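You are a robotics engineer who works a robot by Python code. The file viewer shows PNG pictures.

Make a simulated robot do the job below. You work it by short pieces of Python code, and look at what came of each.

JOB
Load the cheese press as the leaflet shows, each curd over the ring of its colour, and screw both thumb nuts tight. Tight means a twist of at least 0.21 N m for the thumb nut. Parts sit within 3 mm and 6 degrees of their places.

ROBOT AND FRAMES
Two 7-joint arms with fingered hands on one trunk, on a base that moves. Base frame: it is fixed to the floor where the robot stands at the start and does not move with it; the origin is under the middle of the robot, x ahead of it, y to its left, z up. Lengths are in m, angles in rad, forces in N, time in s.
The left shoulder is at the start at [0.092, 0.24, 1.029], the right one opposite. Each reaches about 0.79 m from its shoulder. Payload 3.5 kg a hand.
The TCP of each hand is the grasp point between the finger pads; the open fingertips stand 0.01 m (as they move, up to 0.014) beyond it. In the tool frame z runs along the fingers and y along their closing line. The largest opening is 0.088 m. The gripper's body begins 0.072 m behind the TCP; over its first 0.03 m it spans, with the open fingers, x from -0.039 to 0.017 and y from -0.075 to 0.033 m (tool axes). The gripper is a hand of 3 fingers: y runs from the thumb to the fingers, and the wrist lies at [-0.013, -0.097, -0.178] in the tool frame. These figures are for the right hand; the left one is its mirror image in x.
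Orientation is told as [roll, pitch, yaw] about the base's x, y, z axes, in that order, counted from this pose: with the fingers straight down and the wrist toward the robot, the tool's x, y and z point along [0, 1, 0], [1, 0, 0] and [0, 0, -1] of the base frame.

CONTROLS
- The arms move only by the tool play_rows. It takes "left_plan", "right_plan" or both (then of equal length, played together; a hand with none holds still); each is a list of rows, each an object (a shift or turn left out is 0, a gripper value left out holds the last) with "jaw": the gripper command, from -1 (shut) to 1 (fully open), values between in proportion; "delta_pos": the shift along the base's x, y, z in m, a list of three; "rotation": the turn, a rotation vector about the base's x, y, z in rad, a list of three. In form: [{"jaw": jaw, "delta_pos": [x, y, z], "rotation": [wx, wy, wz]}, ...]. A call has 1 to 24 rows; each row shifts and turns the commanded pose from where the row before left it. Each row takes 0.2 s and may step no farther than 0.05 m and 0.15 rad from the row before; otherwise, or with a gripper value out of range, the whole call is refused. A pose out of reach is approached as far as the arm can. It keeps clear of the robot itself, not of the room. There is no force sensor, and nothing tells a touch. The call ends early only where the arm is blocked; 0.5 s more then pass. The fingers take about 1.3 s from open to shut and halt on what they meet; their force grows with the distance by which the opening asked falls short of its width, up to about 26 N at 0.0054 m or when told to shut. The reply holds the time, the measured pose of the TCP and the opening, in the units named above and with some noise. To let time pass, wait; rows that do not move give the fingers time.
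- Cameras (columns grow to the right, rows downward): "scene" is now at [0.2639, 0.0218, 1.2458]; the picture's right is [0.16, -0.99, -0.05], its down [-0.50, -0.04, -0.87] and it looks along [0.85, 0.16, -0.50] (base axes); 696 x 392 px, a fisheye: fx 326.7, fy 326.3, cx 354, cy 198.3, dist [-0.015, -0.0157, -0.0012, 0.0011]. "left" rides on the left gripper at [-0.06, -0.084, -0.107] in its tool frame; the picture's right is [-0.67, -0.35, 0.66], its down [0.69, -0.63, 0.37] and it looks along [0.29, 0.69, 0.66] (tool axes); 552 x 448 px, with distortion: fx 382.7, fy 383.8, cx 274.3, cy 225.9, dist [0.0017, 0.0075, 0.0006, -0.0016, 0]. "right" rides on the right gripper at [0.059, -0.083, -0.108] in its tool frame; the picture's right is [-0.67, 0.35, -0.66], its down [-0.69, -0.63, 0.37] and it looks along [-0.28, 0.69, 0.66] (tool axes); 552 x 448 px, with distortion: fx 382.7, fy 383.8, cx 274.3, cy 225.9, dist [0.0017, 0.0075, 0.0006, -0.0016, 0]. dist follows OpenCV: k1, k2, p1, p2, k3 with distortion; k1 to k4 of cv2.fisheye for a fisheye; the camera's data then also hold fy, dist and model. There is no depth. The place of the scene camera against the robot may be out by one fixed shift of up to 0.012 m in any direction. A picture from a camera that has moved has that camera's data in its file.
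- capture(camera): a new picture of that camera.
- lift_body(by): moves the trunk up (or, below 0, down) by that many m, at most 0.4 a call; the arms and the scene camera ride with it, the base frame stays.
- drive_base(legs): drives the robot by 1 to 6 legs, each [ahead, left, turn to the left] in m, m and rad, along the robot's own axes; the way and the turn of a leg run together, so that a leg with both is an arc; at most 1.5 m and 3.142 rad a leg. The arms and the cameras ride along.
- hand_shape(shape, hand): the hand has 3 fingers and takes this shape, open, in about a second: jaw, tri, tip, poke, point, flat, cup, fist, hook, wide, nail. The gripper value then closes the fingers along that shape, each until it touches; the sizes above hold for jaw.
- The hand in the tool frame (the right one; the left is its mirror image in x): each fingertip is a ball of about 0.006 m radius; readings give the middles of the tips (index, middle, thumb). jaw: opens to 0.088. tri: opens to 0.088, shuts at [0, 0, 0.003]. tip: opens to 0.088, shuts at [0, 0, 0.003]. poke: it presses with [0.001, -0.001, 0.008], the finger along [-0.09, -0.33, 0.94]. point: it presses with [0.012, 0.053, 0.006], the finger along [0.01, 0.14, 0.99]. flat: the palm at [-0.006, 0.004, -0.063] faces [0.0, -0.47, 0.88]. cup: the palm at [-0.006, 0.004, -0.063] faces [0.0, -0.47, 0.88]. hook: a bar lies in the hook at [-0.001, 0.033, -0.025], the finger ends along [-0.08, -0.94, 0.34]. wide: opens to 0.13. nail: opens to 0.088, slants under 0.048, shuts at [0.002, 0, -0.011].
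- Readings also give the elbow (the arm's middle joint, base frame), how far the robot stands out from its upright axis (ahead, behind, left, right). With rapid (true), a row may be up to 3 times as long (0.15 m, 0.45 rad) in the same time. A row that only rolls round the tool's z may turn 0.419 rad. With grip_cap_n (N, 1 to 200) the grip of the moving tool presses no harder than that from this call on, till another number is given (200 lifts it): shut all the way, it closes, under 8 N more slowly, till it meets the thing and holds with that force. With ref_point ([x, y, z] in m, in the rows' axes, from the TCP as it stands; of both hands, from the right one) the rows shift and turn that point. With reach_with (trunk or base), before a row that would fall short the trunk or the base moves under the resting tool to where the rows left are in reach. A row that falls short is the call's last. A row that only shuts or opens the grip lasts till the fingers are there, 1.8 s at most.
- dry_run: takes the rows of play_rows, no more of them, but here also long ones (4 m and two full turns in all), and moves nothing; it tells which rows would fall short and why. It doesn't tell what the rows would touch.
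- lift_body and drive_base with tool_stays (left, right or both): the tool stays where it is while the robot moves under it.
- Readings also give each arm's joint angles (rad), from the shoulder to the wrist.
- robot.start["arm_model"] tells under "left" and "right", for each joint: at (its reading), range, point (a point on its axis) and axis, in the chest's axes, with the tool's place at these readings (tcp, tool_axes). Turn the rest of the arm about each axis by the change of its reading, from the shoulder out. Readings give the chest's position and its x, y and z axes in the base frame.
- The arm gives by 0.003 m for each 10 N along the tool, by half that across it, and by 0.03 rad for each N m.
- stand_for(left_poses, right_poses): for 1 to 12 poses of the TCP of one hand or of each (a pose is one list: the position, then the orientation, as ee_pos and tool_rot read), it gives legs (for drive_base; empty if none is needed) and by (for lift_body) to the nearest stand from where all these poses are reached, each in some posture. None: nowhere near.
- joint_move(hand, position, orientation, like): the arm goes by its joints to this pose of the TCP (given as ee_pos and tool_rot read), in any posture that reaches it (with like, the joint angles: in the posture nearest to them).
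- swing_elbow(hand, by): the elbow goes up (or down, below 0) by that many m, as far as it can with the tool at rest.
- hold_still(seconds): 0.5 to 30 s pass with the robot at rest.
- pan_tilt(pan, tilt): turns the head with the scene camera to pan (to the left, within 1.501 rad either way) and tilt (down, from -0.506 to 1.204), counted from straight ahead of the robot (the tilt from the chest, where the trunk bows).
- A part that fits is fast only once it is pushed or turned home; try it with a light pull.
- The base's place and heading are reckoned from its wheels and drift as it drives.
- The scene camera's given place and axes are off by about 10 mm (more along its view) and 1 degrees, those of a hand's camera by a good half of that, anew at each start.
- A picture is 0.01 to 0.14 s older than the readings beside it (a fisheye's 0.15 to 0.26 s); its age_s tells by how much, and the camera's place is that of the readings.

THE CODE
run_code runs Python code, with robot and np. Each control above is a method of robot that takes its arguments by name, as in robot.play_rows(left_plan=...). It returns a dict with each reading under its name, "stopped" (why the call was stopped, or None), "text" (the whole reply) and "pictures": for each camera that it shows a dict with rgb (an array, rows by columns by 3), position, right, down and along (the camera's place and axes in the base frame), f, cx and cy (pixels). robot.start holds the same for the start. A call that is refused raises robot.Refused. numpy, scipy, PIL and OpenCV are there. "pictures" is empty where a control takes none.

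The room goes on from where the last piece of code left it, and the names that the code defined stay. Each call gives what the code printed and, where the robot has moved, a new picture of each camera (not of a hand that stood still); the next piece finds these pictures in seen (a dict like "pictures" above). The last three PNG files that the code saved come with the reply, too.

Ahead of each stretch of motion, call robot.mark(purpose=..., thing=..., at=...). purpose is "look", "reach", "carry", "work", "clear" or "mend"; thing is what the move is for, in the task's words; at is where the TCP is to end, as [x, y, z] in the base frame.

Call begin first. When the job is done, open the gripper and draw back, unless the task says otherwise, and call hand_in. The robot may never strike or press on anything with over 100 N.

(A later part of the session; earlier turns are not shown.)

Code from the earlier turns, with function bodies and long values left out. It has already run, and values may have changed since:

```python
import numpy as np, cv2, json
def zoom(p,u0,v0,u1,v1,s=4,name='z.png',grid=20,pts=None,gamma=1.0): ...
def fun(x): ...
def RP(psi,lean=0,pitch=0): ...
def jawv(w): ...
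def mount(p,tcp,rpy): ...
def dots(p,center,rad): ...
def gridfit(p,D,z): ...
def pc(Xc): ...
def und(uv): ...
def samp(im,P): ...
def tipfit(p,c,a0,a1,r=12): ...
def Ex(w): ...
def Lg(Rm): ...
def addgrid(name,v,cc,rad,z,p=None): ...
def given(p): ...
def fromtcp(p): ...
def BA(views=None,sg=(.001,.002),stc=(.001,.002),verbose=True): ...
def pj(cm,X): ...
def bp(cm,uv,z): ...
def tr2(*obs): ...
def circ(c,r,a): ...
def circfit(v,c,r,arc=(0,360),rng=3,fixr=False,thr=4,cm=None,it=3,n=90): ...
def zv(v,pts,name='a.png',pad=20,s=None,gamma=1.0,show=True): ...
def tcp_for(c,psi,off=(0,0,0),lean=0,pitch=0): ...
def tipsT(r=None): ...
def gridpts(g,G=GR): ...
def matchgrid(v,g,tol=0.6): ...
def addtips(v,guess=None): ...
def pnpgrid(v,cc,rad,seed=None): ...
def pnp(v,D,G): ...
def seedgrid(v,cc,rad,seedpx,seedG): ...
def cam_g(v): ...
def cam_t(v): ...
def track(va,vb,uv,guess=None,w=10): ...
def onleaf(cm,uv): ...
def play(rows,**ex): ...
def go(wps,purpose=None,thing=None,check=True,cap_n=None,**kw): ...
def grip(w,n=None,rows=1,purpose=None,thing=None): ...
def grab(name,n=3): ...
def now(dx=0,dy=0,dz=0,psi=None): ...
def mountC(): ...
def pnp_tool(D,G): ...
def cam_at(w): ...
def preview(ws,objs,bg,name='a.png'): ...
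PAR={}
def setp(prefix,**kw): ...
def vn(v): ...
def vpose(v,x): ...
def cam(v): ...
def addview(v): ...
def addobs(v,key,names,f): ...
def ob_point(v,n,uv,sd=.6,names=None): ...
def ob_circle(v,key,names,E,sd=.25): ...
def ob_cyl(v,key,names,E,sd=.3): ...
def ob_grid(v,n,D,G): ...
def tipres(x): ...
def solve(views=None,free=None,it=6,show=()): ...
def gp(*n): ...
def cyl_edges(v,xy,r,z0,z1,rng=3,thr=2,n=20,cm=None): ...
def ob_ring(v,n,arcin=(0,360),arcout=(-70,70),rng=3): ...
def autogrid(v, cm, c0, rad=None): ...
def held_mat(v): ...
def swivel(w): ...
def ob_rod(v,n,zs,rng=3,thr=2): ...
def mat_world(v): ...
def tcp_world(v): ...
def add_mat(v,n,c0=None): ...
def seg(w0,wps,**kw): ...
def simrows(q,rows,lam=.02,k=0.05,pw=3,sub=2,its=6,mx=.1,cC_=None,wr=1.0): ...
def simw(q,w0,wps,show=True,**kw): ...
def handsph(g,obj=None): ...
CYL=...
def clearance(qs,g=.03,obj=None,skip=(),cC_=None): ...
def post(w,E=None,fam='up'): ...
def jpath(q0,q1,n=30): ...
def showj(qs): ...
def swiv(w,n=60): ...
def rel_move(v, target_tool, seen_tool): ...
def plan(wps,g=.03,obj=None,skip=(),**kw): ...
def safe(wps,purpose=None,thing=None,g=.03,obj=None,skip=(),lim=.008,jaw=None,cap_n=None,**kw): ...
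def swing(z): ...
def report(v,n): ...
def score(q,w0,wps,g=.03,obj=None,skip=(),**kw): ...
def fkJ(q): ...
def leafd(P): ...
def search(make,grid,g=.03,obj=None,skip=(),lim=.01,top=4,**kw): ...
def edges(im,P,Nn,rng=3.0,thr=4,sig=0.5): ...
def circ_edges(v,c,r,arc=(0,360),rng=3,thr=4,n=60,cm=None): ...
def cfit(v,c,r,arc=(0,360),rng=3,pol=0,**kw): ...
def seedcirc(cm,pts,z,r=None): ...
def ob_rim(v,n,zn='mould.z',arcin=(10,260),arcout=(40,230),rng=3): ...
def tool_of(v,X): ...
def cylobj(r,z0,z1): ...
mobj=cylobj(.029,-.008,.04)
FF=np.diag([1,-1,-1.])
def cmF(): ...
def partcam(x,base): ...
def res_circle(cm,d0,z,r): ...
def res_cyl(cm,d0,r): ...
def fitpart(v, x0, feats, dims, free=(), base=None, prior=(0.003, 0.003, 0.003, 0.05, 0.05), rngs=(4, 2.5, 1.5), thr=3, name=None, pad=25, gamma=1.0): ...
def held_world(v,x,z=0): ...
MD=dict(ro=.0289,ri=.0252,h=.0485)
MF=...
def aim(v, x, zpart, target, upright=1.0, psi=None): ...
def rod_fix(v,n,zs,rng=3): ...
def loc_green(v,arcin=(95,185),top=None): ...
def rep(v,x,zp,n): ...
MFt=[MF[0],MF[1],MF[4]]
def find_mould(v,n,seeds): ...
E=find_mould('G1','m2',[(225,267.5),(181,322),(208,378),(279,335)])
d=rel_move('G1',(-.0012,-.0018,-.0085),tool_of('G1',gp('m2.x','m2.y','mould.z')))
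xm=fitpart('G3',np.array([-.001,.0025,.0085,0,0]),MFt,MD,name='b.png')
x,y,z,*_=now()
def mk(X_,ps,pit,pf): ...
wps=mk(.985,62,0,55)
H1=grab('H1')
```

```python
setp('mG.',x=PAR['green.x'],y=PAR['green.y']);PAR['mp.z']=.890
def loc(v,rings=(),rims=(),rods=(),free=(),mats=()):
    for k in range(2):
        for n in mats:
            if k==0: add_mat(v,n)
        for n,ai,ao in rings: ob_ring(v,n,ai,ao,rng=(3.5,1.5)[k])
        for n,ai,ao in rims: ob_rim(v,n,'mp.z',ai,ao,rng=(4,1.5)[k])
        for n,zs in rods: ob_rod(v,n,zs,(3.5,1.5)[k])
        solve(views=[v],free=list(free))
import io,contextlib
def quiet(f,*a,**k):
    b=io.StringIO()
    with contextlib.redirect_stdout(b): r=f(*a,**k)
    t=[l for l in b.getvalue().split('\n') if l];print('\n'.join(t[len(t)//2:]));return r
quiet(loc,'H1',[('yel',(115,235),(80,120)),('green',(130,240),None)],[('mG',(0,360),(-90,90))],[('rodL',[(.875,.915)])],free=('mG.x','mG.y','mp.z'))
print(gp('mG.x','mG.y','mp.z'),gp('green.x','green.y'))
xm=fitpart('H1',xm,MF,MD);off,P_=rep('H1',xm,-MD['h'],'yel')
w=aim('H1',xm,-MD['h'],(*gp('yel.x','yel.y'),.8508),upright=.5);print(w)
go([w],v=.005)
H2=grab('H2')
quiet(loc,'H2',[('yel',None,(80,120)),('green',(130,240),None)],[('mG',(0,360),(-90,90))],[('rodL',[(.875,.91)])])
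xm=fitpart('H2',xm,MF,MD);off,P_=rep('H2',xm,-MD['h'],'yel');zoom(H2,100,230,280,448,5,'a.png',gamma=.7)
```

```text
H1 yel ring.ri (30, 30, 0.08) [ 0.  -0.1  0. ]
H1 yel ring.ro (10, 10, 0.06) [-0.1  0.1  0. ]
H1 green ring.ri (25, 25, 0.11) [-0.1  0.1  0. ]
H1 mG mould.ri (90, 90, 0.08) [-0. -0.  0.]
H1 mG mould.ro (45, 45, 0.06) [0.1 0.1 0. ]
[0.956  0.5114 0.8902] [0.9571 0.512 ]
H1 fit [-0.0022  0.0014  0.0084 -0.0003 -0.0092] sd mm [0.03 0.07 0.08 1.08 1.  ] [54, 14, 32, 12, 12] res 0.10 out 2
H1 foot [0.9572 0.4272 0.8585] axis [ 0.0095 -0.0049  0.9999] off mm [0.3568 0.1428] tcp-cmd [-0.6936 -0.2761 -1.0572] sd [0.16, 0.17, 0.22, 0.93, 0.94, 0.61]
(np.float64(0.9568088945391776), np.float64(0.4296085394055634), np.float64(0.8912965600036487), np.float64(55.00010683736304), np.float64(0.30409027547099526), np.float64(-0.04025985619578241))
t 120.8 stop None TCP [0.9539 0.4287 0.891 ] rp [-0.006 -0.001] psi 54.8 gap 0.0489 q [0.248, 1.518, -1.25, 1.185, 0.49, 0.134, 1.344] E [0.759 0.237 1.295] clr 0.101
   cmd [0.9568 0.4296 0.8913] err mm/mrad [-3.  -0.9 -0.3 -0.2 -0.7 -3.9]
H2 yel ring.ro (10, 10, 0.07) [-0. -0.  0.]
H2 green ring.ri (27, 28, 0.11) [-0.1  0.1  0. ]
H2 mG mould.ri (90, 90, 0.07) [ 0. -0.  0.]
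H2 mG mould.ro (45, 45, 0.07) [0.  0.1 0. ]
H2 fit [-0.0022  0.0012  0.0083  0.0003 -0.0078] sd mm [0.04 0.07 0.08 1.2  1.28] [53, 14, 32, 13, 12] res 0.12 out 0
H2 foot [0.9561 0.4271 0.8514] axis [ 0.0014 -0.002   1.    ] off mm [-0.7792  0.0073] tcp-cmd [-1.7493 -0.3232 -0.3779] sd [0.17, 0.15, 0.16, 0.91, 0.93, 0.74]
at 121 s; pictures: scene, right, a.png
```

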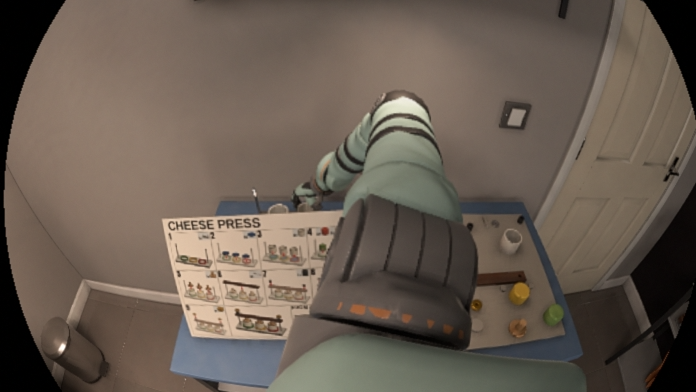

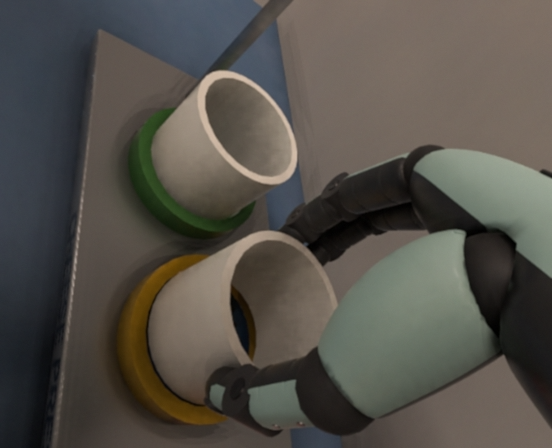

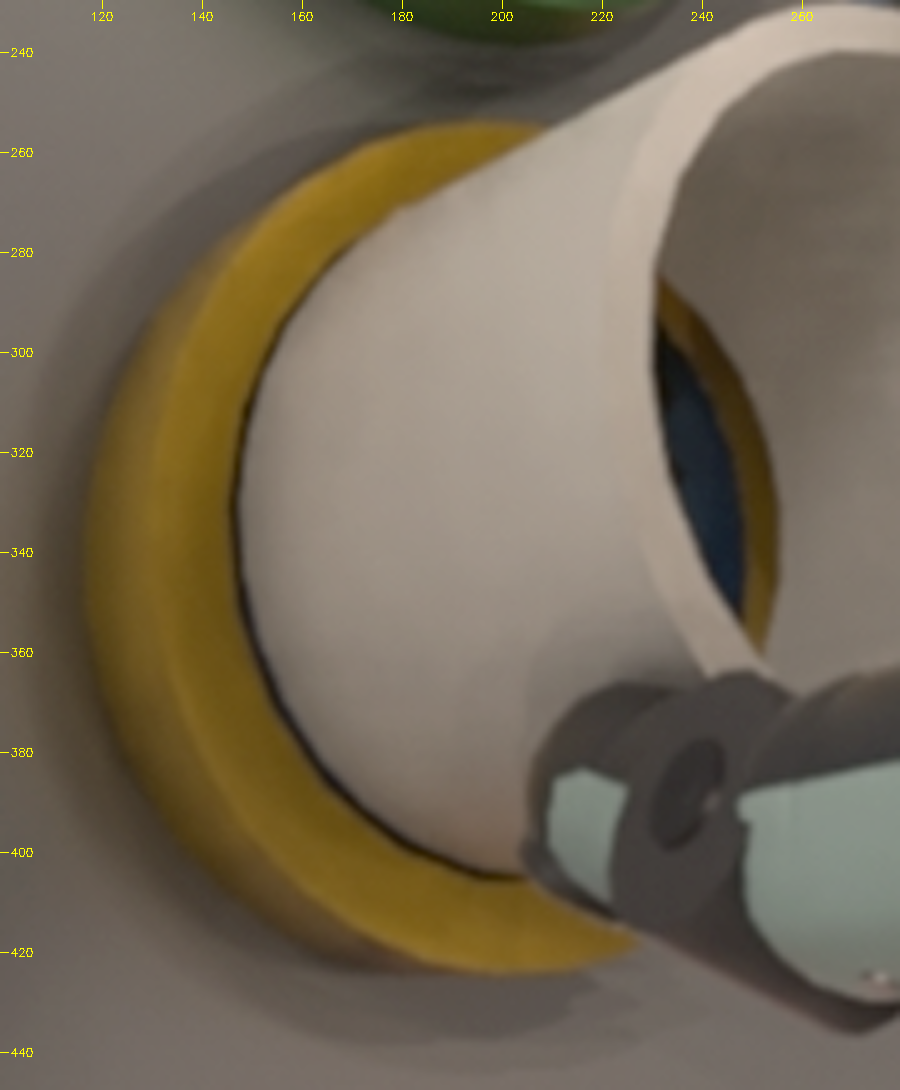

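```python
go([now(.0008,0,-.0005),now(.0008,0,-.0093)],v=.003,blend=0,ease=False)
H3=grab('H3')
quiet(loc,'H3',[('yel',None,(80,120)),('green',(130,240),None)],[('mG',(0,360),(-90,90))],[('rodL',[(.875,.90)])])
x4=fitpart('H3',xm,MFt,MD);off,P_=rep('H3',x4,-MD['h'],'yel');zoom(H3,100,180,360,448,4,'a.png',gamma=.7)
```

```text
t 121.9 stop None TCP [0.9582 0.4284 0.8828] rp [-0.006 -0.002] psi 54.8 gap 0.049 q [0.258, 1.485, -1.265, 1.134, 0.478, 0.157, 1.34] E [0.759 0.242 1.285] clr 0.098
   cmd [0.9576 0.4296 0.882 ] err mm/mrad [ 0.6 -1.2  0.8  0.7 -1.3 -3.9]
H3 yel ring.ro (10, 10, 0.06) [0.1 0.1 0. ]
H3 green ring.ri (28, 28, 0.09) [-0.  0.  0.]
H3 mG mould.ri (90, 90, 0.07) [-0. -0.  0.]
H3 mG mould.ro (45, 45, 0.07) [0.  0.1 0. ]
H3 fit [-0.0022  0.0013  0.0084  0.0034 -0.0125] sd mm [0.23 0.49 0.55 5.12 2.31] [54, 14, 12] res 0.11 out 0
H3 foot [0.9581 0.4264 0.8424] axis [ 0.0069 -0.0026  1.    ] off mm [ 1.2992 -0.6826] tcp-cmd [-0.1813 -1.031  -0.0942] sd [0.16, 0.14, 0.15, 0.89, 0.93, 0.73]
at 122 s; pictures: scene, right, a.png
```

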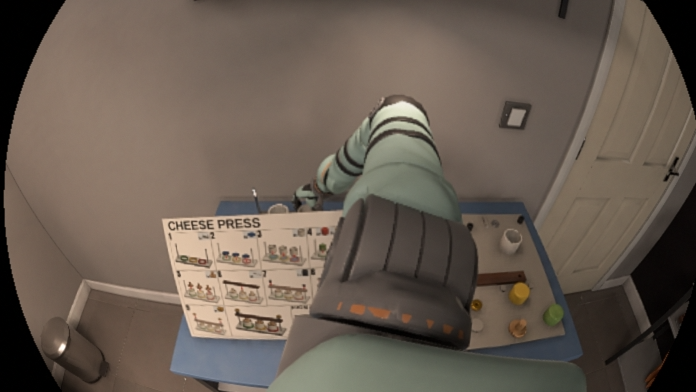

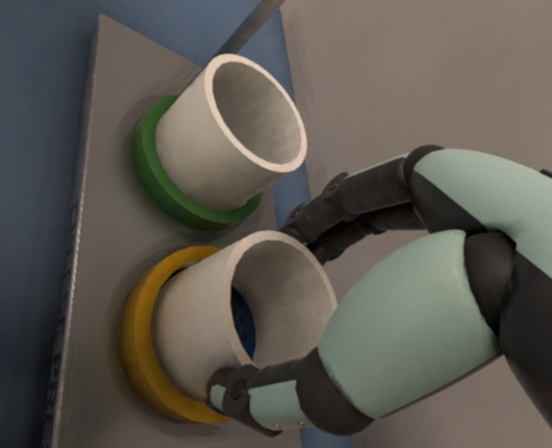

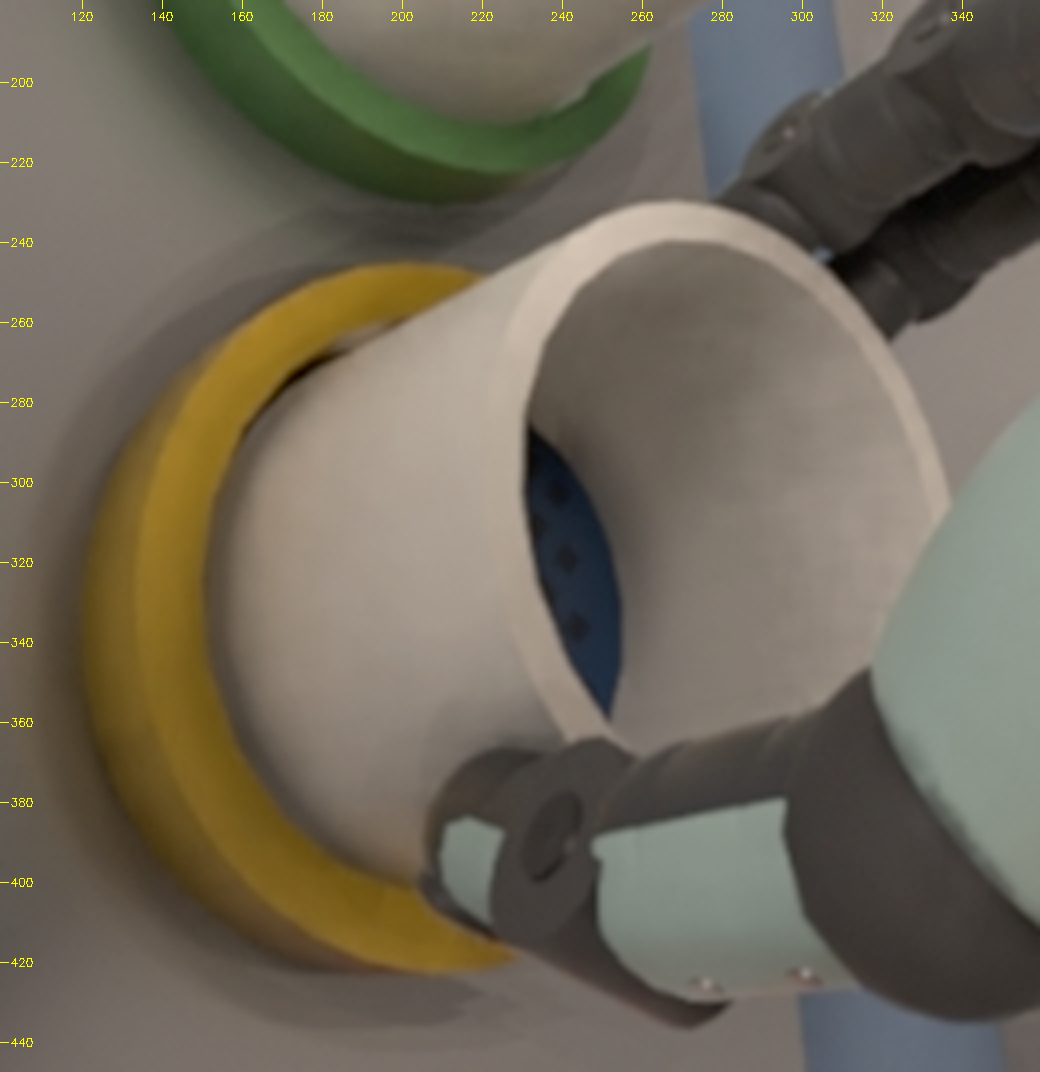

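```python
go([now(-.0008,.0006,0)],v=.003)
grip(.070,200,purpose='clear',thing='mould');H4=grab('H4')
setp('mY.',x=PAR['yel.x'],y=PAR['yel.y'])
quiet(loc,'H4',[('yel',None,(80,120)),('green',(130,240),None)],[('mG',(0,360),(-90,90)),('mY',(-10,200),None)],[('rodL',[(.875,.90)])],free=('mY.x','mY.y'));print(gp('mY.x','mY.y'),gp('yel.x','yel.y'))
CYL['mY']=(.957,.427,.891,.029)
x,y,z,*_=now();tg=(.872,-.148,.903,-22)
mk=lambda X_,ps,p2:[(x,y,.925,55),(x+.008,y-.015,.98,(ps+55)/2),(X_,.34,1.005,ps),(X_,.25,1.005,ps),(.93,.08,.975,p2),(.88,-.09,.935,tg[3]+10),(tg[0],tg[1],.92,tg[3]),tg]
res=search(mk,[(.975,.985),(60,70),(35,)],g=.035,skip=('mY',),blend=.012,v=.04,top=8)
```

```text
t 122.4 stop None TCP [0.9545 0.4289 0.8821] rp [-0.006 -0.002] psi 54.7 gap 0.049 q [0.253, 1.487, -1.257, 1.141, 0.483, 0.148, 1.337] E [0.758 0.243 1.284] clr 0.095
   cmd [0.9568 0.4302 0.882 ] err mm/mrad [-2.3 -1.3  0.1  0.7 -1.3 -5.9]
t 123.6 stop None TCP [0.9546 0.4289 0.8823] rp [-0.006 -0.002] psi 54.8 gap 0.0691 q [0.253, 1.487, -1.257, 1.141, 0.482, 0.15, 1.337] E [0.758 0.243 1.284] clr 0.095
   cmd [0.9568 0.4302 0.882 ] err mm/mrad [-2.2 -1.3  0.3  0.7 -1.3 -3.9]
[[0.005, 0.0405, 0.0041], [-0.0098, 0.0413, 0.0033], [0.0005, -0.0425, 0.0017]]
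H4 yel ring.ro (10, 10, 0.06) [0.2 0.1 0. ]
H4 green ring.ri (28, 28, 0.08) [-0.1  0.1  0. ]
H4 mG mould.ri (90, 90, 0.07) [ 0.  -0.1  0. ]
H4 mG mould.ro (45, 45, 0.06) [0.  0.1 0. ]
H4 mY mould.ri (53, 53, 0.07) [-0. -0.  0.]
[0.9573 0.4265] [0.9568 0.4271]
0.22 (0.985, 70, 35) 0.21 0.6 [-0.56  1.3  -1.8   0.81  1.81  0.76  1.35  0.69  0.09  1.26] {'leaf': (0.038, 0, 16), 'wall': (0.026, 6, 11), 'rodR': (0.024, 4, 2), 'm3': (0.017, 21, 2), 'mG': (0.017, 0, 0)}
0.22 (0.975, 70, 35) 0.21 0.6 [-0.55  1.3  -1.82  0.81  1.82  0.77  1.36  0.69  0.09  1.25] {'leaf': (0.038, 0, 16), 'wall': (0.036, 6, 11), 'rodR': (0.021, 4, 2), 'm3': (0.017, 21, 2), 'mG': (0.017, 0, 0)}
0.22 (0.975, 60, 35) 0.21 0.61 [-0.54  1.3  -1.83  0.81  1.82  0.77  1.36  0.69  0.09  1.25] {'leaf': (0.038, 0, 16), 'wall': (0.035, 6, 6), 'rodR': (0.022, 4, 2), 'm3': (0.017, 20, 2), 'mG': (0.017, 0, 0)}
0.22 (0.985, 60, 35) 0.21 0.6 [-0.55  1.3  -1.82  0.81  1.82  0.77  1.36  0.69  0.09  1.25] {'leaf': (0.038, 0, 16), 'wall': (0.025, 6, 6), 'rodR': (0.023, 4, 2), 'm3': (0.017, 20, 2), 'mG': (0.017, 0, 0)}
at 124 s; pictures: scene, right
```

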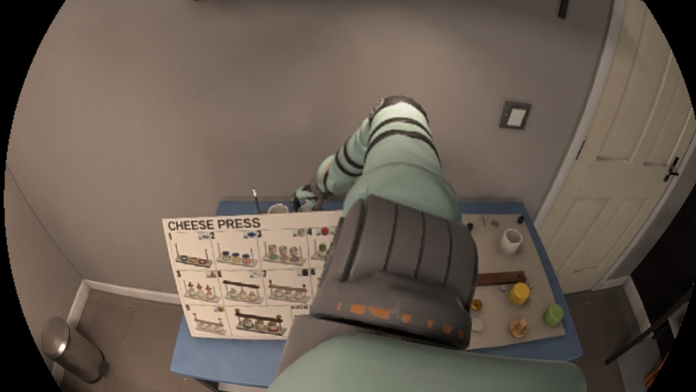

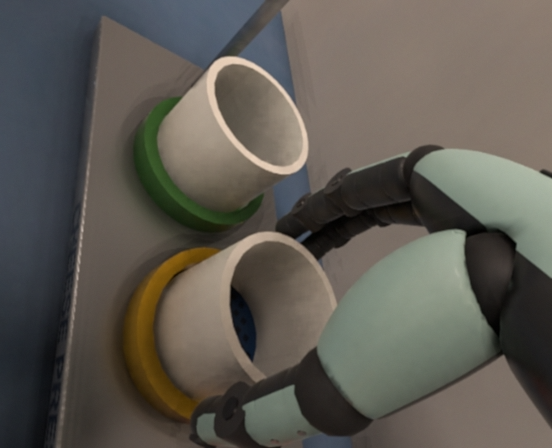

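```python
for ps,ln in((20,3),(35,6),(40,9),(45,10),(45,13),(50,14)):
    w=tcp_for((.956,.342,.889),ps,(-.002,-.001,-.008),ln)
    S=swiv(w,60);S=S[np.argsort(abs(S[:,0]-.2))[:2]]
    print(ps,ln,[(np.round(s_[:7],2),clearance([s_[:7]],.035,None)) for s_ in S if s_[5]>0 or ps<30][:1])
for ps,ln in((-22,0),(-22,10),(-35,10)):
    w=tcp_for((.872,-.148,.8775),ps,(-.002,-.001,-.008),ln);S=swiv(w,60);print(ps,ln,np.round(S[np.argmin(abs(S[:,0]+.5))],2))
```

```text
20 3 [(array([ 0.17,  1.59, -1.32,  1.39,  0.26, -0.41,  2.37]), {'leaf': (0.032, 0, 16), 'wall': (0.041, 0, 4), 'table': (0.042, 0, 0), 'rodR': (0.016, 0, 12), 'mY': (0.036, 0, 3)})]
35 6 []
40 9 []
45 10 [(array([ 0.17,  1.59, -1.37,  1.35,  2.49,  0.28, -0.63]), {'leaf': (0.022, 0, 16), 'table': (0.041, 0, 0), 'rodR': (0.017, 0, 12), 'mY': (0.016, 0, 3)})]
45 13 []
50 14 [(array([ 0.17,  1.59, -1.38,  1.36,  2.48,  0.32, -0.75]), {'leaf': (0.021, 0, 16), 'table': (0.041, 0, 0), 'rodR': (0.02, 0, 12), 'mY': (0.013, 0, 3)})]
-22 0 [-0.52  1.15 -1.85  0.59  1.79  0.69  1.49  0.55  0.67  0.08  1.22 -0.09 -0.5  -0.11  0.58]
-22 10 [-0.52  1.26 -1.66  0.75  1.89  0.45  1.23  0.63  0.69  0.09  1.24 -0.07 -0.51 -0.09  0.57]
-35 10 [-0.52  1.29 -1.57  0.78  1.86  0.22  1.49  0.63  0.69  0.1   1.25 -0.07 -0.52 -0.08  0.57]
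at 124 s; pictures: none, as the robot has not moved
```

```python
tg=(.872,-.148,.903,-20,10)
wps=[(x,y,.925,55),(x+.008,y-.015,.98,58),(.978,.34,1.005,62),(.978,.25,1.005,60),(.93,.08,.975,35,4),(.88,-.09,.935,-10,9),(tg[0],tg[1],.92,-20,10),tg]
safe(wps,'reach','mould',g=.035,skip=('mY',),blend=.012,v=.04,jaw=.076,jaw_at=7)
I1=grab('I1');zoom(I1,0,60,400,448,3,'a.png')
```

```text
plan n 21 end q [-0.48  1.37 -1.82  0.93  1.96  0.6   1.14] E [0.71 0.1  1.27] maxdq 0.21 mg 0.67 err 0.000 {'leaf': (0.038, 0, 16), 'wall': (0.032, 6, 6), 'rodR': (0.022, 4, 2), 'm3': (0.018, 20, 2), 'mG': (0.017, 0, 0)}
t 128.3 stop None TCP [ 0.8721 -0.1503  0.9037] rp [-0.174  0.002] psi -19.9 gap 0.075 q [-0.421, 1.356, -1.95, 0.913, 1.965, 0.634, 1.19] E [0.707 0.112 1.26 ] clr 0.254
   cmd [ 0.872 -0.148  0.903] err mm/mrad [ 0.1 -2.3  0.7  1.2  1.7  1.1]
at 128 s; pictures: scene, right, a.png
```

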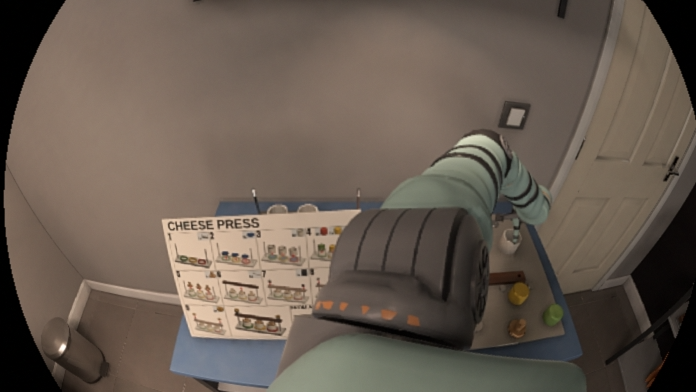

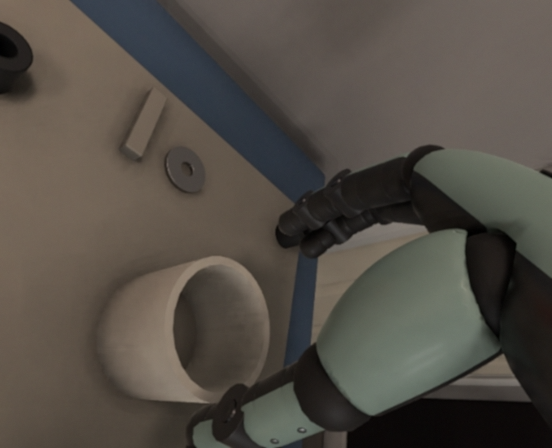

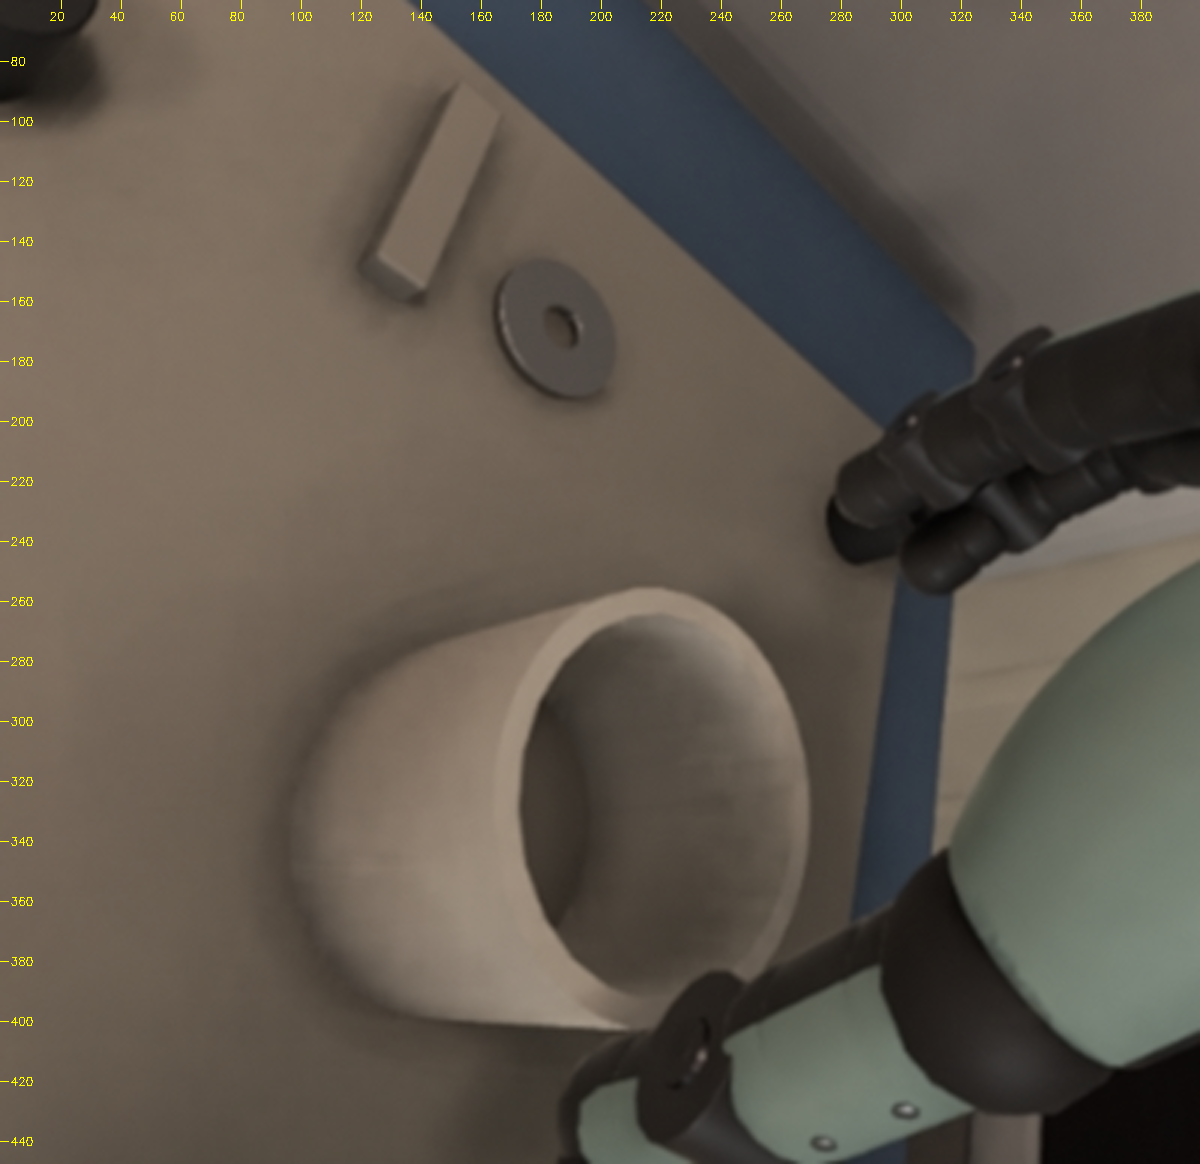

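```python
E=find_mould('I1','m3',[(218,264.5),(173,328),(200,387),(264,330)])
d=rel_move('I1',(-.0012,-.0015,.003),tool_of('I1',gp('m3.x','m3.y','mould.z')-[0,0,.0115]));print(d)
CYL.pop('m3')
go([now(d[0],d[1],-.012),now(*d)],'reach','mould',v=.015,blend=.006)
I2=grab('I2');grip(0,12);I3_=grab('I3')
xm=fitpart('I3',np.array([-.003,.0015,.0085,0,-.1745]),MFt,MD,name='b.png');print(held_world('I3',xm))
mobj10=[tuple(FF@(xm[:3]+Ex([xm[3],xm[4],0])@[x_,y_,z_]))+(.005,) for z_ in(-.004,-.024,-.044) for x_,y_ in circ([0,0,0],.024,np.arange(8)*np.pi/4)[:,:2]]
x,y,z,*_=now();foot=FF@(xm[:3]+Ex([xm[3],xm[4],0])@[0,0,-MD['h']])
def mk(X_,ps,pit,pf):
    g=tcp_for((*gp('red.x','red.y'),.843),pf,foot,10);g=(g[0]+.001,g[1]+.001,*g[2:])
    return [(x,y,z+.045,-20,10),(x+.02,y+.09,.96,5,10),(X_-.04,.14,1.02,ps-12,10),(X_,.25,1.036,ps,10),(X_,.33,1.034,ps-2,10,pit),(g[0]+.006,g[1]+.008,.995,(ps+pf)/2,10,pit/2),(g[0],g[1],.95,pf,10),g]
res=search(mk,[(.975,.988),(62,72),(-4,0),(45,50,55)],obj=mobj10,blend=.012,v=.04,top=8)
```

```text
I1 m3 mould.ri (48, 53, 0.14) [-0. -0.  0.]
I1 m3 mould.ro (35, 35, 0.08) [-0.   0.3  0. ]
m3. {'x': (np.float64(0.8675), 0.59), 'y': (np.float64(-0.1532), 0.59)}
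[-0.002  -0.0025 -0.0352]
t 130.3 stop None TCP [ 0.8705 -0.1526  0.8671] rp [-0.171 -0.003] psi -20.0 gap 0.075 q [-0.438, 1.216, -1.922, 0.719, 1.955, 0.564, 1.271] E [0.686 0.102 1.225] clr 0.247
   cmd [ 0.87   -0.1505  0.8678] err mm/mrad [ 0.5 -2.1 -0.7  2.3 -4.   0.1]
t 132.0 stop None TCP [ 0.871  -0.1524  0.8671] rp [-0.171 -0.001] psi -20.0 gap 0.0493 q [-0.438, 1.216, -1.922, 0.717, 1.953, 0.562, 1.274] E [0.686 0.102 1.225] clr 0.247
   cmd [ 0.87   -0.1505  0.8678] err mm/mrad [ 1.  -1.9 -0.7  3.  -2.1  0.1]
[[0.0054, 0.0305, 0.0038], [-0.0103, 0.0309, 0.0037], [-0.0003, -0.032, 0.0028]]
I3 fit [-0.0054  0.0018  0.0089  0.0027 -0.1679] sd mm [0.43 0.86 0.91 6.28 2.58] [31, 12, 12] res 0.10 out 2
(array([ 0.8669, -0.1547,  0.8767]), array([0.0035, 0.004 , 1.    ]))
0.73 (0.988, 72, -4, 45) 0.59 0.3 [ 0.24  1.59 -1.46  1.35  2.45  0.29 -0.56  0.76  0.22  1.31] {'leaf': (0.021, 24, 16), 'wall': (0.031, 17, 38), 'table': (0.013, 24, 40), 'rodR': (0.019, 17, 35), 'mY': (0.014, 24, 3)}
0.73 (0.975, 62, -4, 55) 0.31 0.54 [ 0.13  1.58 -1.33  1.29  1.81  0.25 -0.09  0.76  0.21  1.31] {'leaf': (0.034, 21, 16), 'wall': (0.042, 16, 1), 'table': (0.013, 21, 40), 'rodR': (0.013, 21, 13), 'mY': (0.009, 21, 3)}
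0.74 (0.975, 72, -4, 45) 0.6 0.29 [ 0.24  1.59 -1.45  1.35  2.46  0.29 -0.57  0.76  0.22  1.31] {'leaf': (0.021, 24, 16), 'wall': (0.044, 17, 38), 'table': (0.013, 24, 40), 'rodR': (0.017, 17, 35), 'mY': (0.014, 24, 3)}
0.77 (0.975, 62, -4, 50) 0.53 0.54 [ 0.18  1.59 -1.38  1.32  2.16  0.26 -0.36  0.76  0.22  1.31] {'leaf': (0.026, 21, 16), 'wall': (0.042, 16, 1), 'table': (0.013, 21, 40), 'rodR': (0.017, 16, 36), 'mY': (0.012, 21, 3)}
0.79 (0.975, 72, -4, 50) 0.55 0.57 [ 0.18  1.59 -1.39  1.32  2.16  0.26 -0.36  0.76  0.22  1.31] {'leaf': (0.026, 23, 16), 'wall': (0.044, 17, 38), 'table': (0.013, 23, 40), 'rodR': (0.017, 17, 35), 'mY': (0.012, 23, 3)}
0.79 (0.988, 62, -4, 55) 0.37 0.56 [ 0.14  1.58 -1.34  1.29  1.81  0.25 -0.08  0.76  0.21  1.31] {'leaf': (0.034, 21, 16), 'wall': (0.029, 16, 1), 'table': (0.013, 21, 40), 'rodR': (0.013, 21, 13), 'mY': (0.009, 21, 3)}
0.8 (0.988, 72, -4, 50) 0.56 0.6 [ 0.19  1.59 -1.4   1.32  2.16  0.26 -0.35  0.76  0.22  1.31] {'leaf': (0.026, 23, 16), 'wall': (0.031, 17, 38), 'table': (0.013, 23, 40), 'rodR': (0.017, 23, 13), 'mY': (0.012, 23, 3)}
0.82 (0.988, 62, -4, 50) 0.58 0.56 [ 0.18  1.59 -1.39  1.32  2.16  0.26 -0.35  0.76  0.22  1.31] {'leaf': (0.026, 21, 16), 'wall': (0.029, 16, 1), 'table': (0.013, 21, 40), 'rodR': (0.017, 21, 13), 'mY': (0.012, 21, 3)}
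at 132 s; pictures: scene, right, b.png
```

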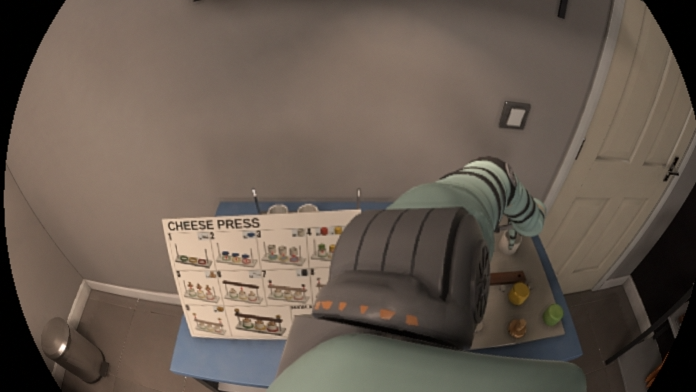

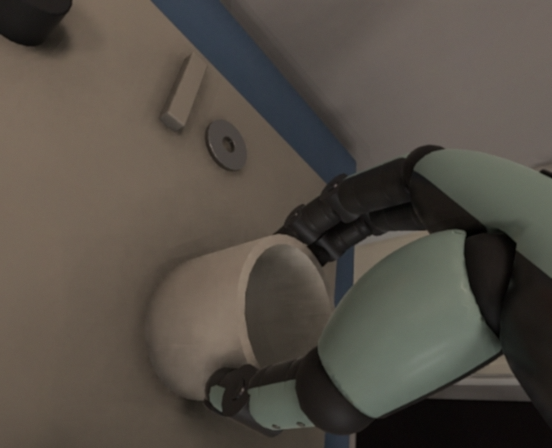

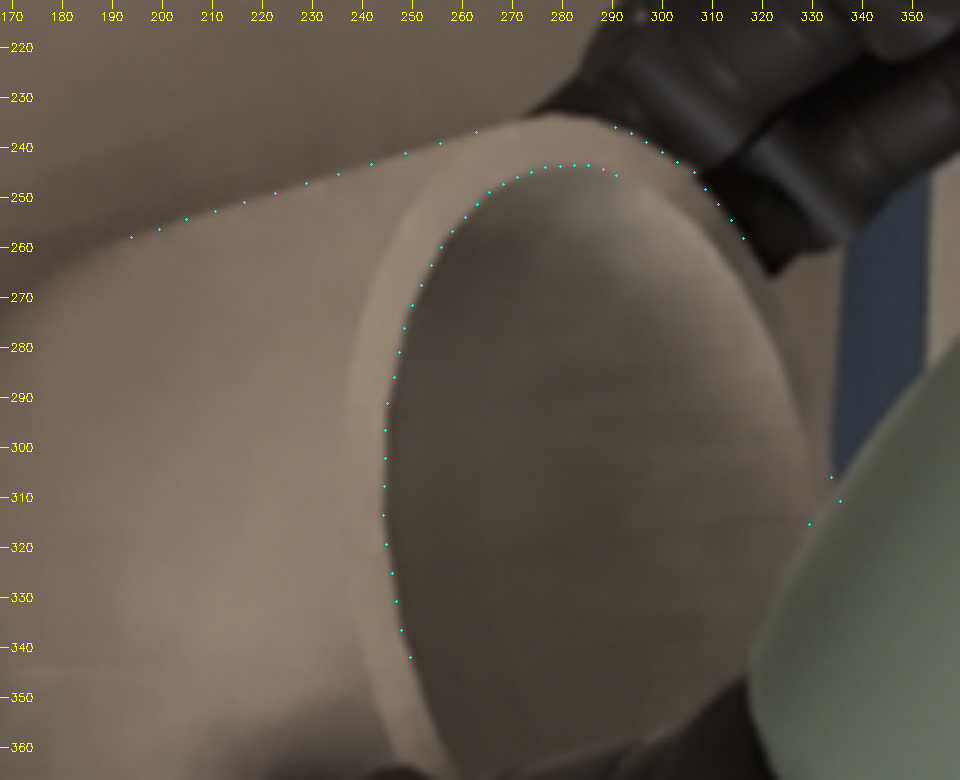

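```python
wps=mk(.982,62,-4,50);wps[-1]=(*wps[-1][:2],wps[-1][2]+.018,*wps[-1][3:])
safe(wps,'carry','mould',obj=mobj10,blend=.012,v=.04)
J1=grab('J1');zoom(J1,0,0,400,448,3,'a.png',gamma=.8)
```

```text
plan n 21 end q [ 0.2   1.65 -1.4   1.38  2.2   0.26 -0.38] E [0.76 0.21 1.33] maxdq 0.54 mg 0.55 err 0.000 {'leaf': (0.028, 20, 16), 'wall': (0.035, 15, 1), 'table': (0.019, 0, 40), 'rodR': (0.017, 15, 35), 'mY': (0.017, 20, 0)}
t 136.8 stop None TCP [0.9557 0.3464 0.8991] rp [-0.172 -0.004] psi 49.8 gap 0.0481 q [0.192, 1.662, -1.4, 1.401, 2.213, 0.272, -0.396] E [0.756 0.216 1.332] clr 0.090
   cmd [0.9556 0.3472 0.8992] err mm/mrad [ 0.1 -0.8 -0.1  4.7 -0.6 -2.6]
at 137 s; pictures: scene, right, a.png
```

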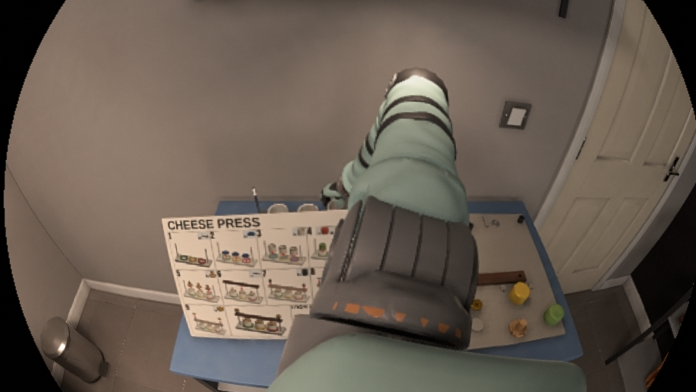

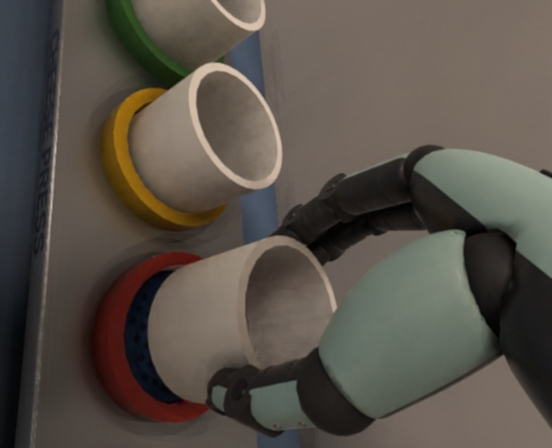

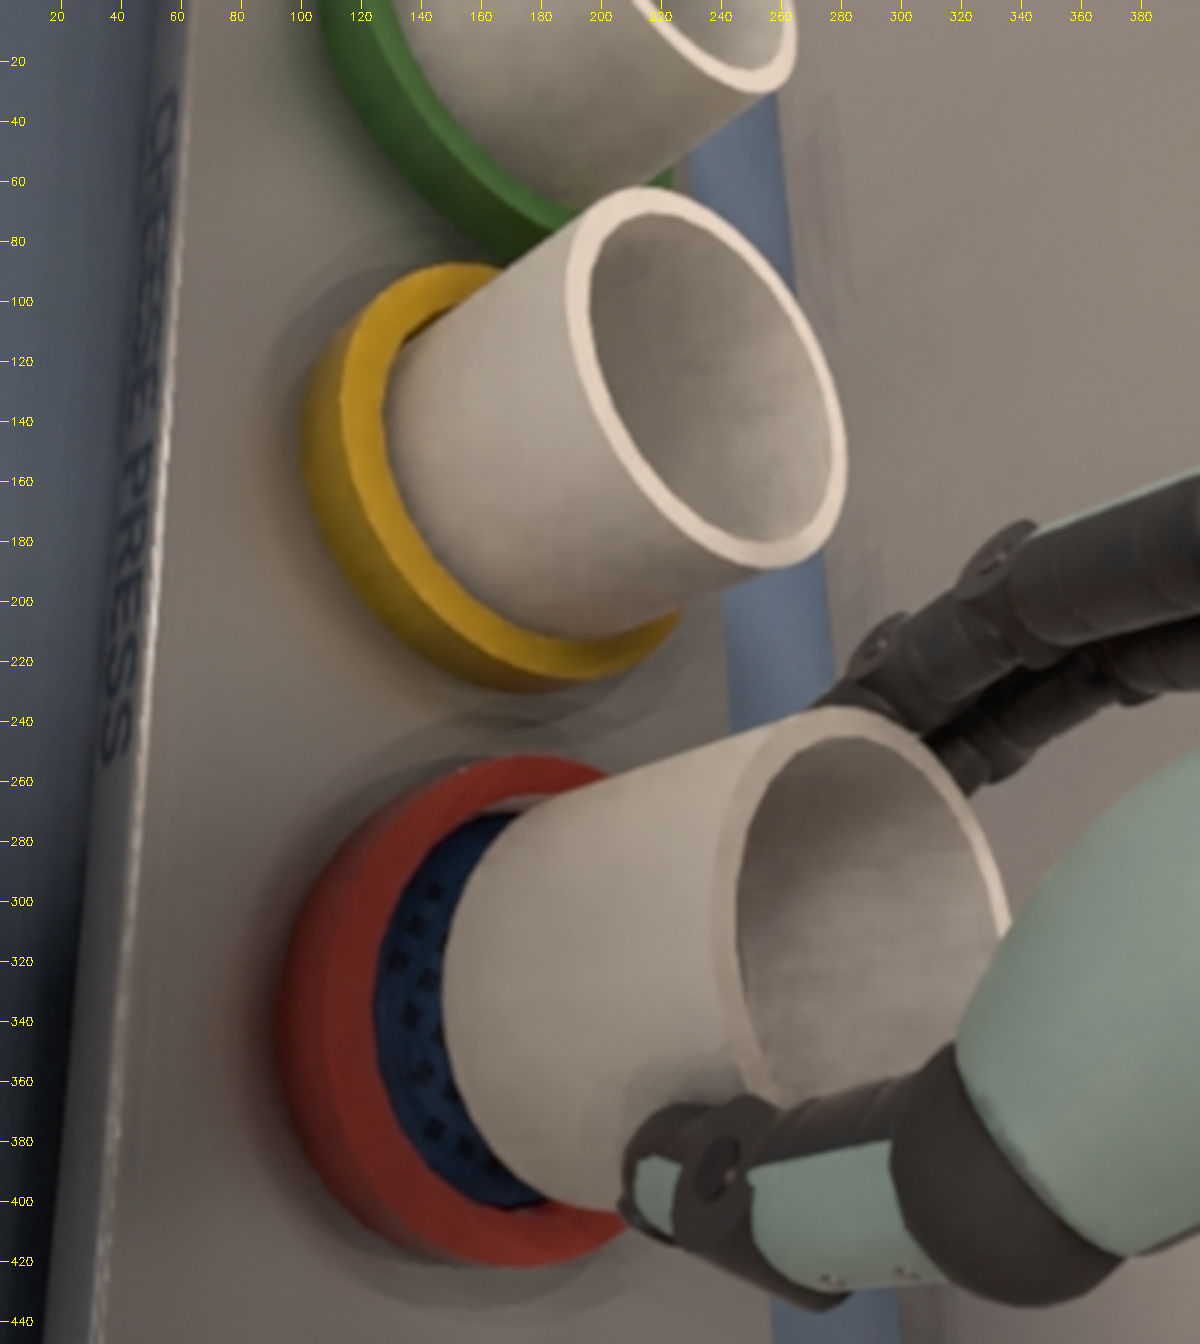

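```python
MF2=[MF[0],MF[1],MF[2],MF[4]]
quiet(loc,'J1',[('red',(115,235),(75,115)),('yel',(125,235),(100,250)),('green',(130,180),None)],[('mY',(0,360),(-90,90))],[],free=('mY.x','mY.y'));print(gp('mY.x','mY.y'))
xm=fitpart('J1',xm,MF2,MD);off,P_=rep('J1',xm,-MD['h'],'red')
w=aim('J1',xm,-MD['h'],(*gp('red.x','red.y'),.8508),upright=.5);print(w)
go([w],v=.006)
J2=grab('J2')
quiet(loc,'J2',[('red',None,(75,115)),('yel',(125,235),(100,250))],[('mY',(0,360),(-90,90))],[])
xm=fitpart('J2',xm,MF2,MD);off,P_=rep('J2',xm,-MD['h'],'red');zoom(J2,90,230,280,448,5,'a.png',gamma=.7)
```

```text
J1 red ring.ri (30, 30, 0.08) [0.1 0.1 0. ]
J1 red ring.ro (10, 10, 0.08) [-0.3 -0.1  0. ]
J1 yel ring.ri (28, 28, 0.08) [-0.1 -0.   0. ]
J1 yel ring.ro (38, 38, 0.07) [0.1 0.1 0. ]
J1 green ring.ri (10, 10, 0.09) [0. 0. 0.]
J1 mY mould.ri (90, 90, 0.07) [-0. -0.  0.]
J1 mY mould.ro (45, 45, 0.05) [0.1 0.1 0. ]
[0.9572 0.4263]
J1 fit [-0.0061  0.0015  0.0086  0.0094 -0.1401] sd mm [0.04 0.08 0.09 1.46 1.06] [51, 11, 32, 12] res 0.11 out 0
J1 foot [0.9587 0.3422 0.8605] axis [-0.0208  0.0238  0.9995] off mm [2.2738 0.1072] tcp-cmd [-0.3454  0.2114 -0.2865] sd [0.14, 0.15, 0.18, 0.9, 0.91, 0.51]
(np.float64(0.9536946273102922), np.float64(0.34664748915927024), np.float64(0.8895243840354431), np.float64(49.99890167568061), np.float64(9.104752988191494), np.float64(-0.14058251037686947))
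t 138.4 stop None TCP [0.9533 0.3456 0.8881] rp [-0.161 -0.005] psi 49.8 gap 0.048 q [0.155, 1.63, -1.365, 1.368, 2.147, 0.272, -0.335] E [0.757 0.215 1.32 ] clr 0.086
   cmd [0.9537 0.3466 0.8895] err mm/mrad [-0.4 -1.1 -1.4  0.6 -3.2 -2.6]
J2 red ring.ro (10, 10, 0.07) [ 0. -0.  0.]
J2 yel ring.ri (28, 28, 0.07) [-0.1 -0.   0. ]
J2 yel ring.ro (38, 38, 0.07) [0.1 0.1 0. ]
J2 mY mould.ri (90, 90, 0.07) [-0. -0.  0.]
J2 mY mould.ro (45, 45, 0.05) [0.1 0.  0. ]
J2 fit [-0.0057  0.0015  0.0085  0.008  -0.1414] sd mm [0.04 0.08 0.09 1.59 1.16] [51, 11, 32, 12] res 0.11 out 4
J2 foot [0.9572 0.3415 0.8502] axis [-0.0132  0.0142  0.9998] off mm [ 0.7435 -0.5622] tcp-cmd [ 0.5723 -0.4785 -0.7897] sd [0.14, 0.15, 0.14, 0.96, 0.9, 0.89]
at 138 s; pictures: scene, right, a.png
```

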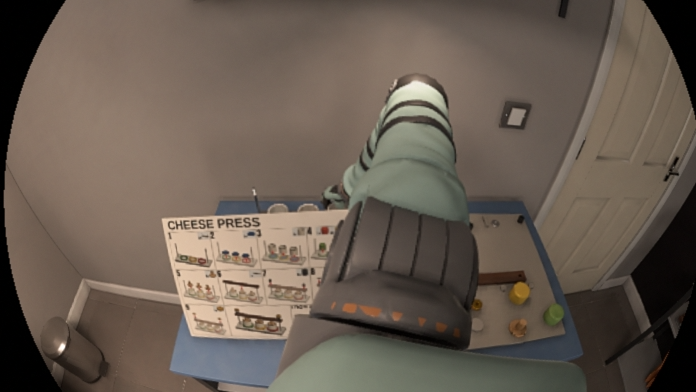

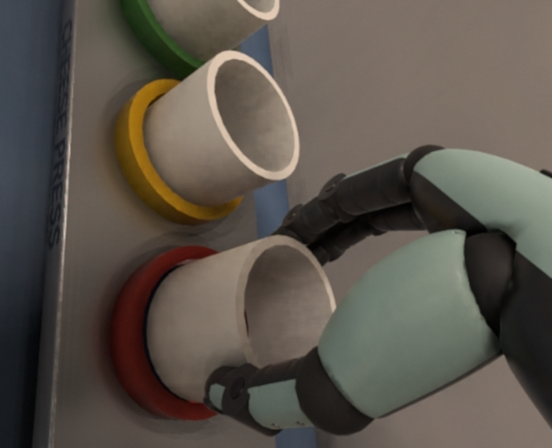

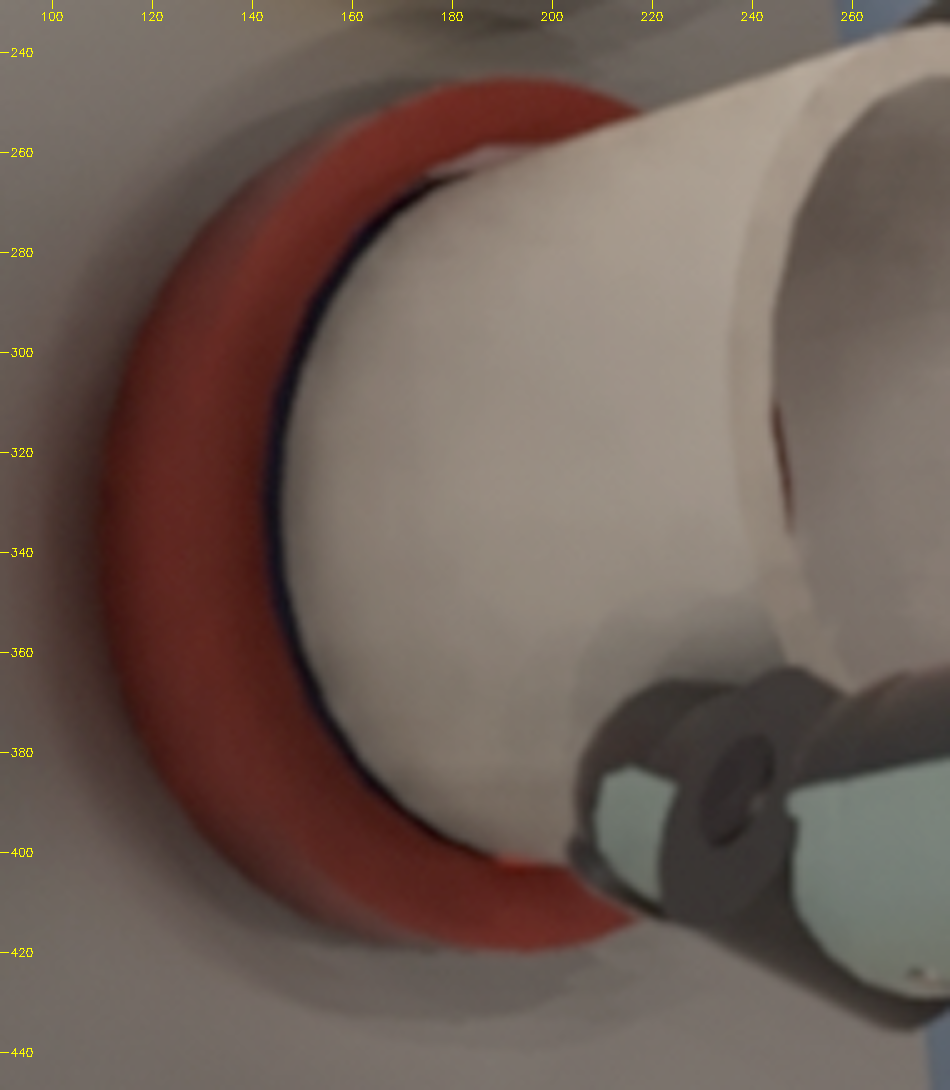

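```python
import inspect
r=go([now(-.0005,.0005,-.0005),now(-.0005,.0005,-.0082)],purpose='carry',thing='mould',v=.003,blend=0,ease=False)
grab('J3')
quiet(loc,'J3',[('red',None,(75,115)),('yel',(125,235),(100,250))],[('mY',(0,360),(-90,90))],[])
x=fitpart('J3',xm,MFt,MD,name='a.png')
print(x)
try:
    rep('J3',x[0] if isinstance(x,tuple) else x,-MD['h'],'red')
except Exception as e: print('err',e)
```

```text
t 139.3 stop None TCP [0.9532 0.3477 0.8818] rp [-0.16  -0.005] psi 49.8 gap 0.048 q [0.213, 1.602, -1.443, 1.34, 2.114, 0.291, -0.297] E [0.757 0.219 1.317] clr 0.084
   cmd [0.9532 0.3471 0.8813] err mm/mrad [ 0.   0.5  0.5  1.2 -2.5 -2.6]
J3 red ring.ro (9, 9, 0.11) [ 0.1 -0.1  0. ]
J3 yel ring.ri (28, 28, 0.08) [-0. -0.  0.]
J3 yel ring.ro (38, 38, 0.05) [0.1 0.1 0. ]
J3 mY mould.ri (90, 90, 0.08) [-0.1 -0.1  0. ]
J3 mY mould.ro (45, 45, 0.06) [0.1 0.1 0. ]
J3 fit [-0.0058  0.0013  0.0082  0.0039 -0.1418] sd mm [0.36 0.7  0.75 5.45 2.3 ] [51, 11, 12] res 0.11 out 1
[-0.0058  0.0013  0.0082  0.0039 -0.1418]
J3 foot [0.9569 0.3429 0.8427] axis [-0.0152  0.0104  0.9998] off mm [0.4984 0.7995] tcp-cmd [0.4315 0.1403 0.2689] sd [0.14, 0.15, 0.14, 0.97, 0.9, 0.9]
at 139 s; pictures: scene, right, a.png
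```

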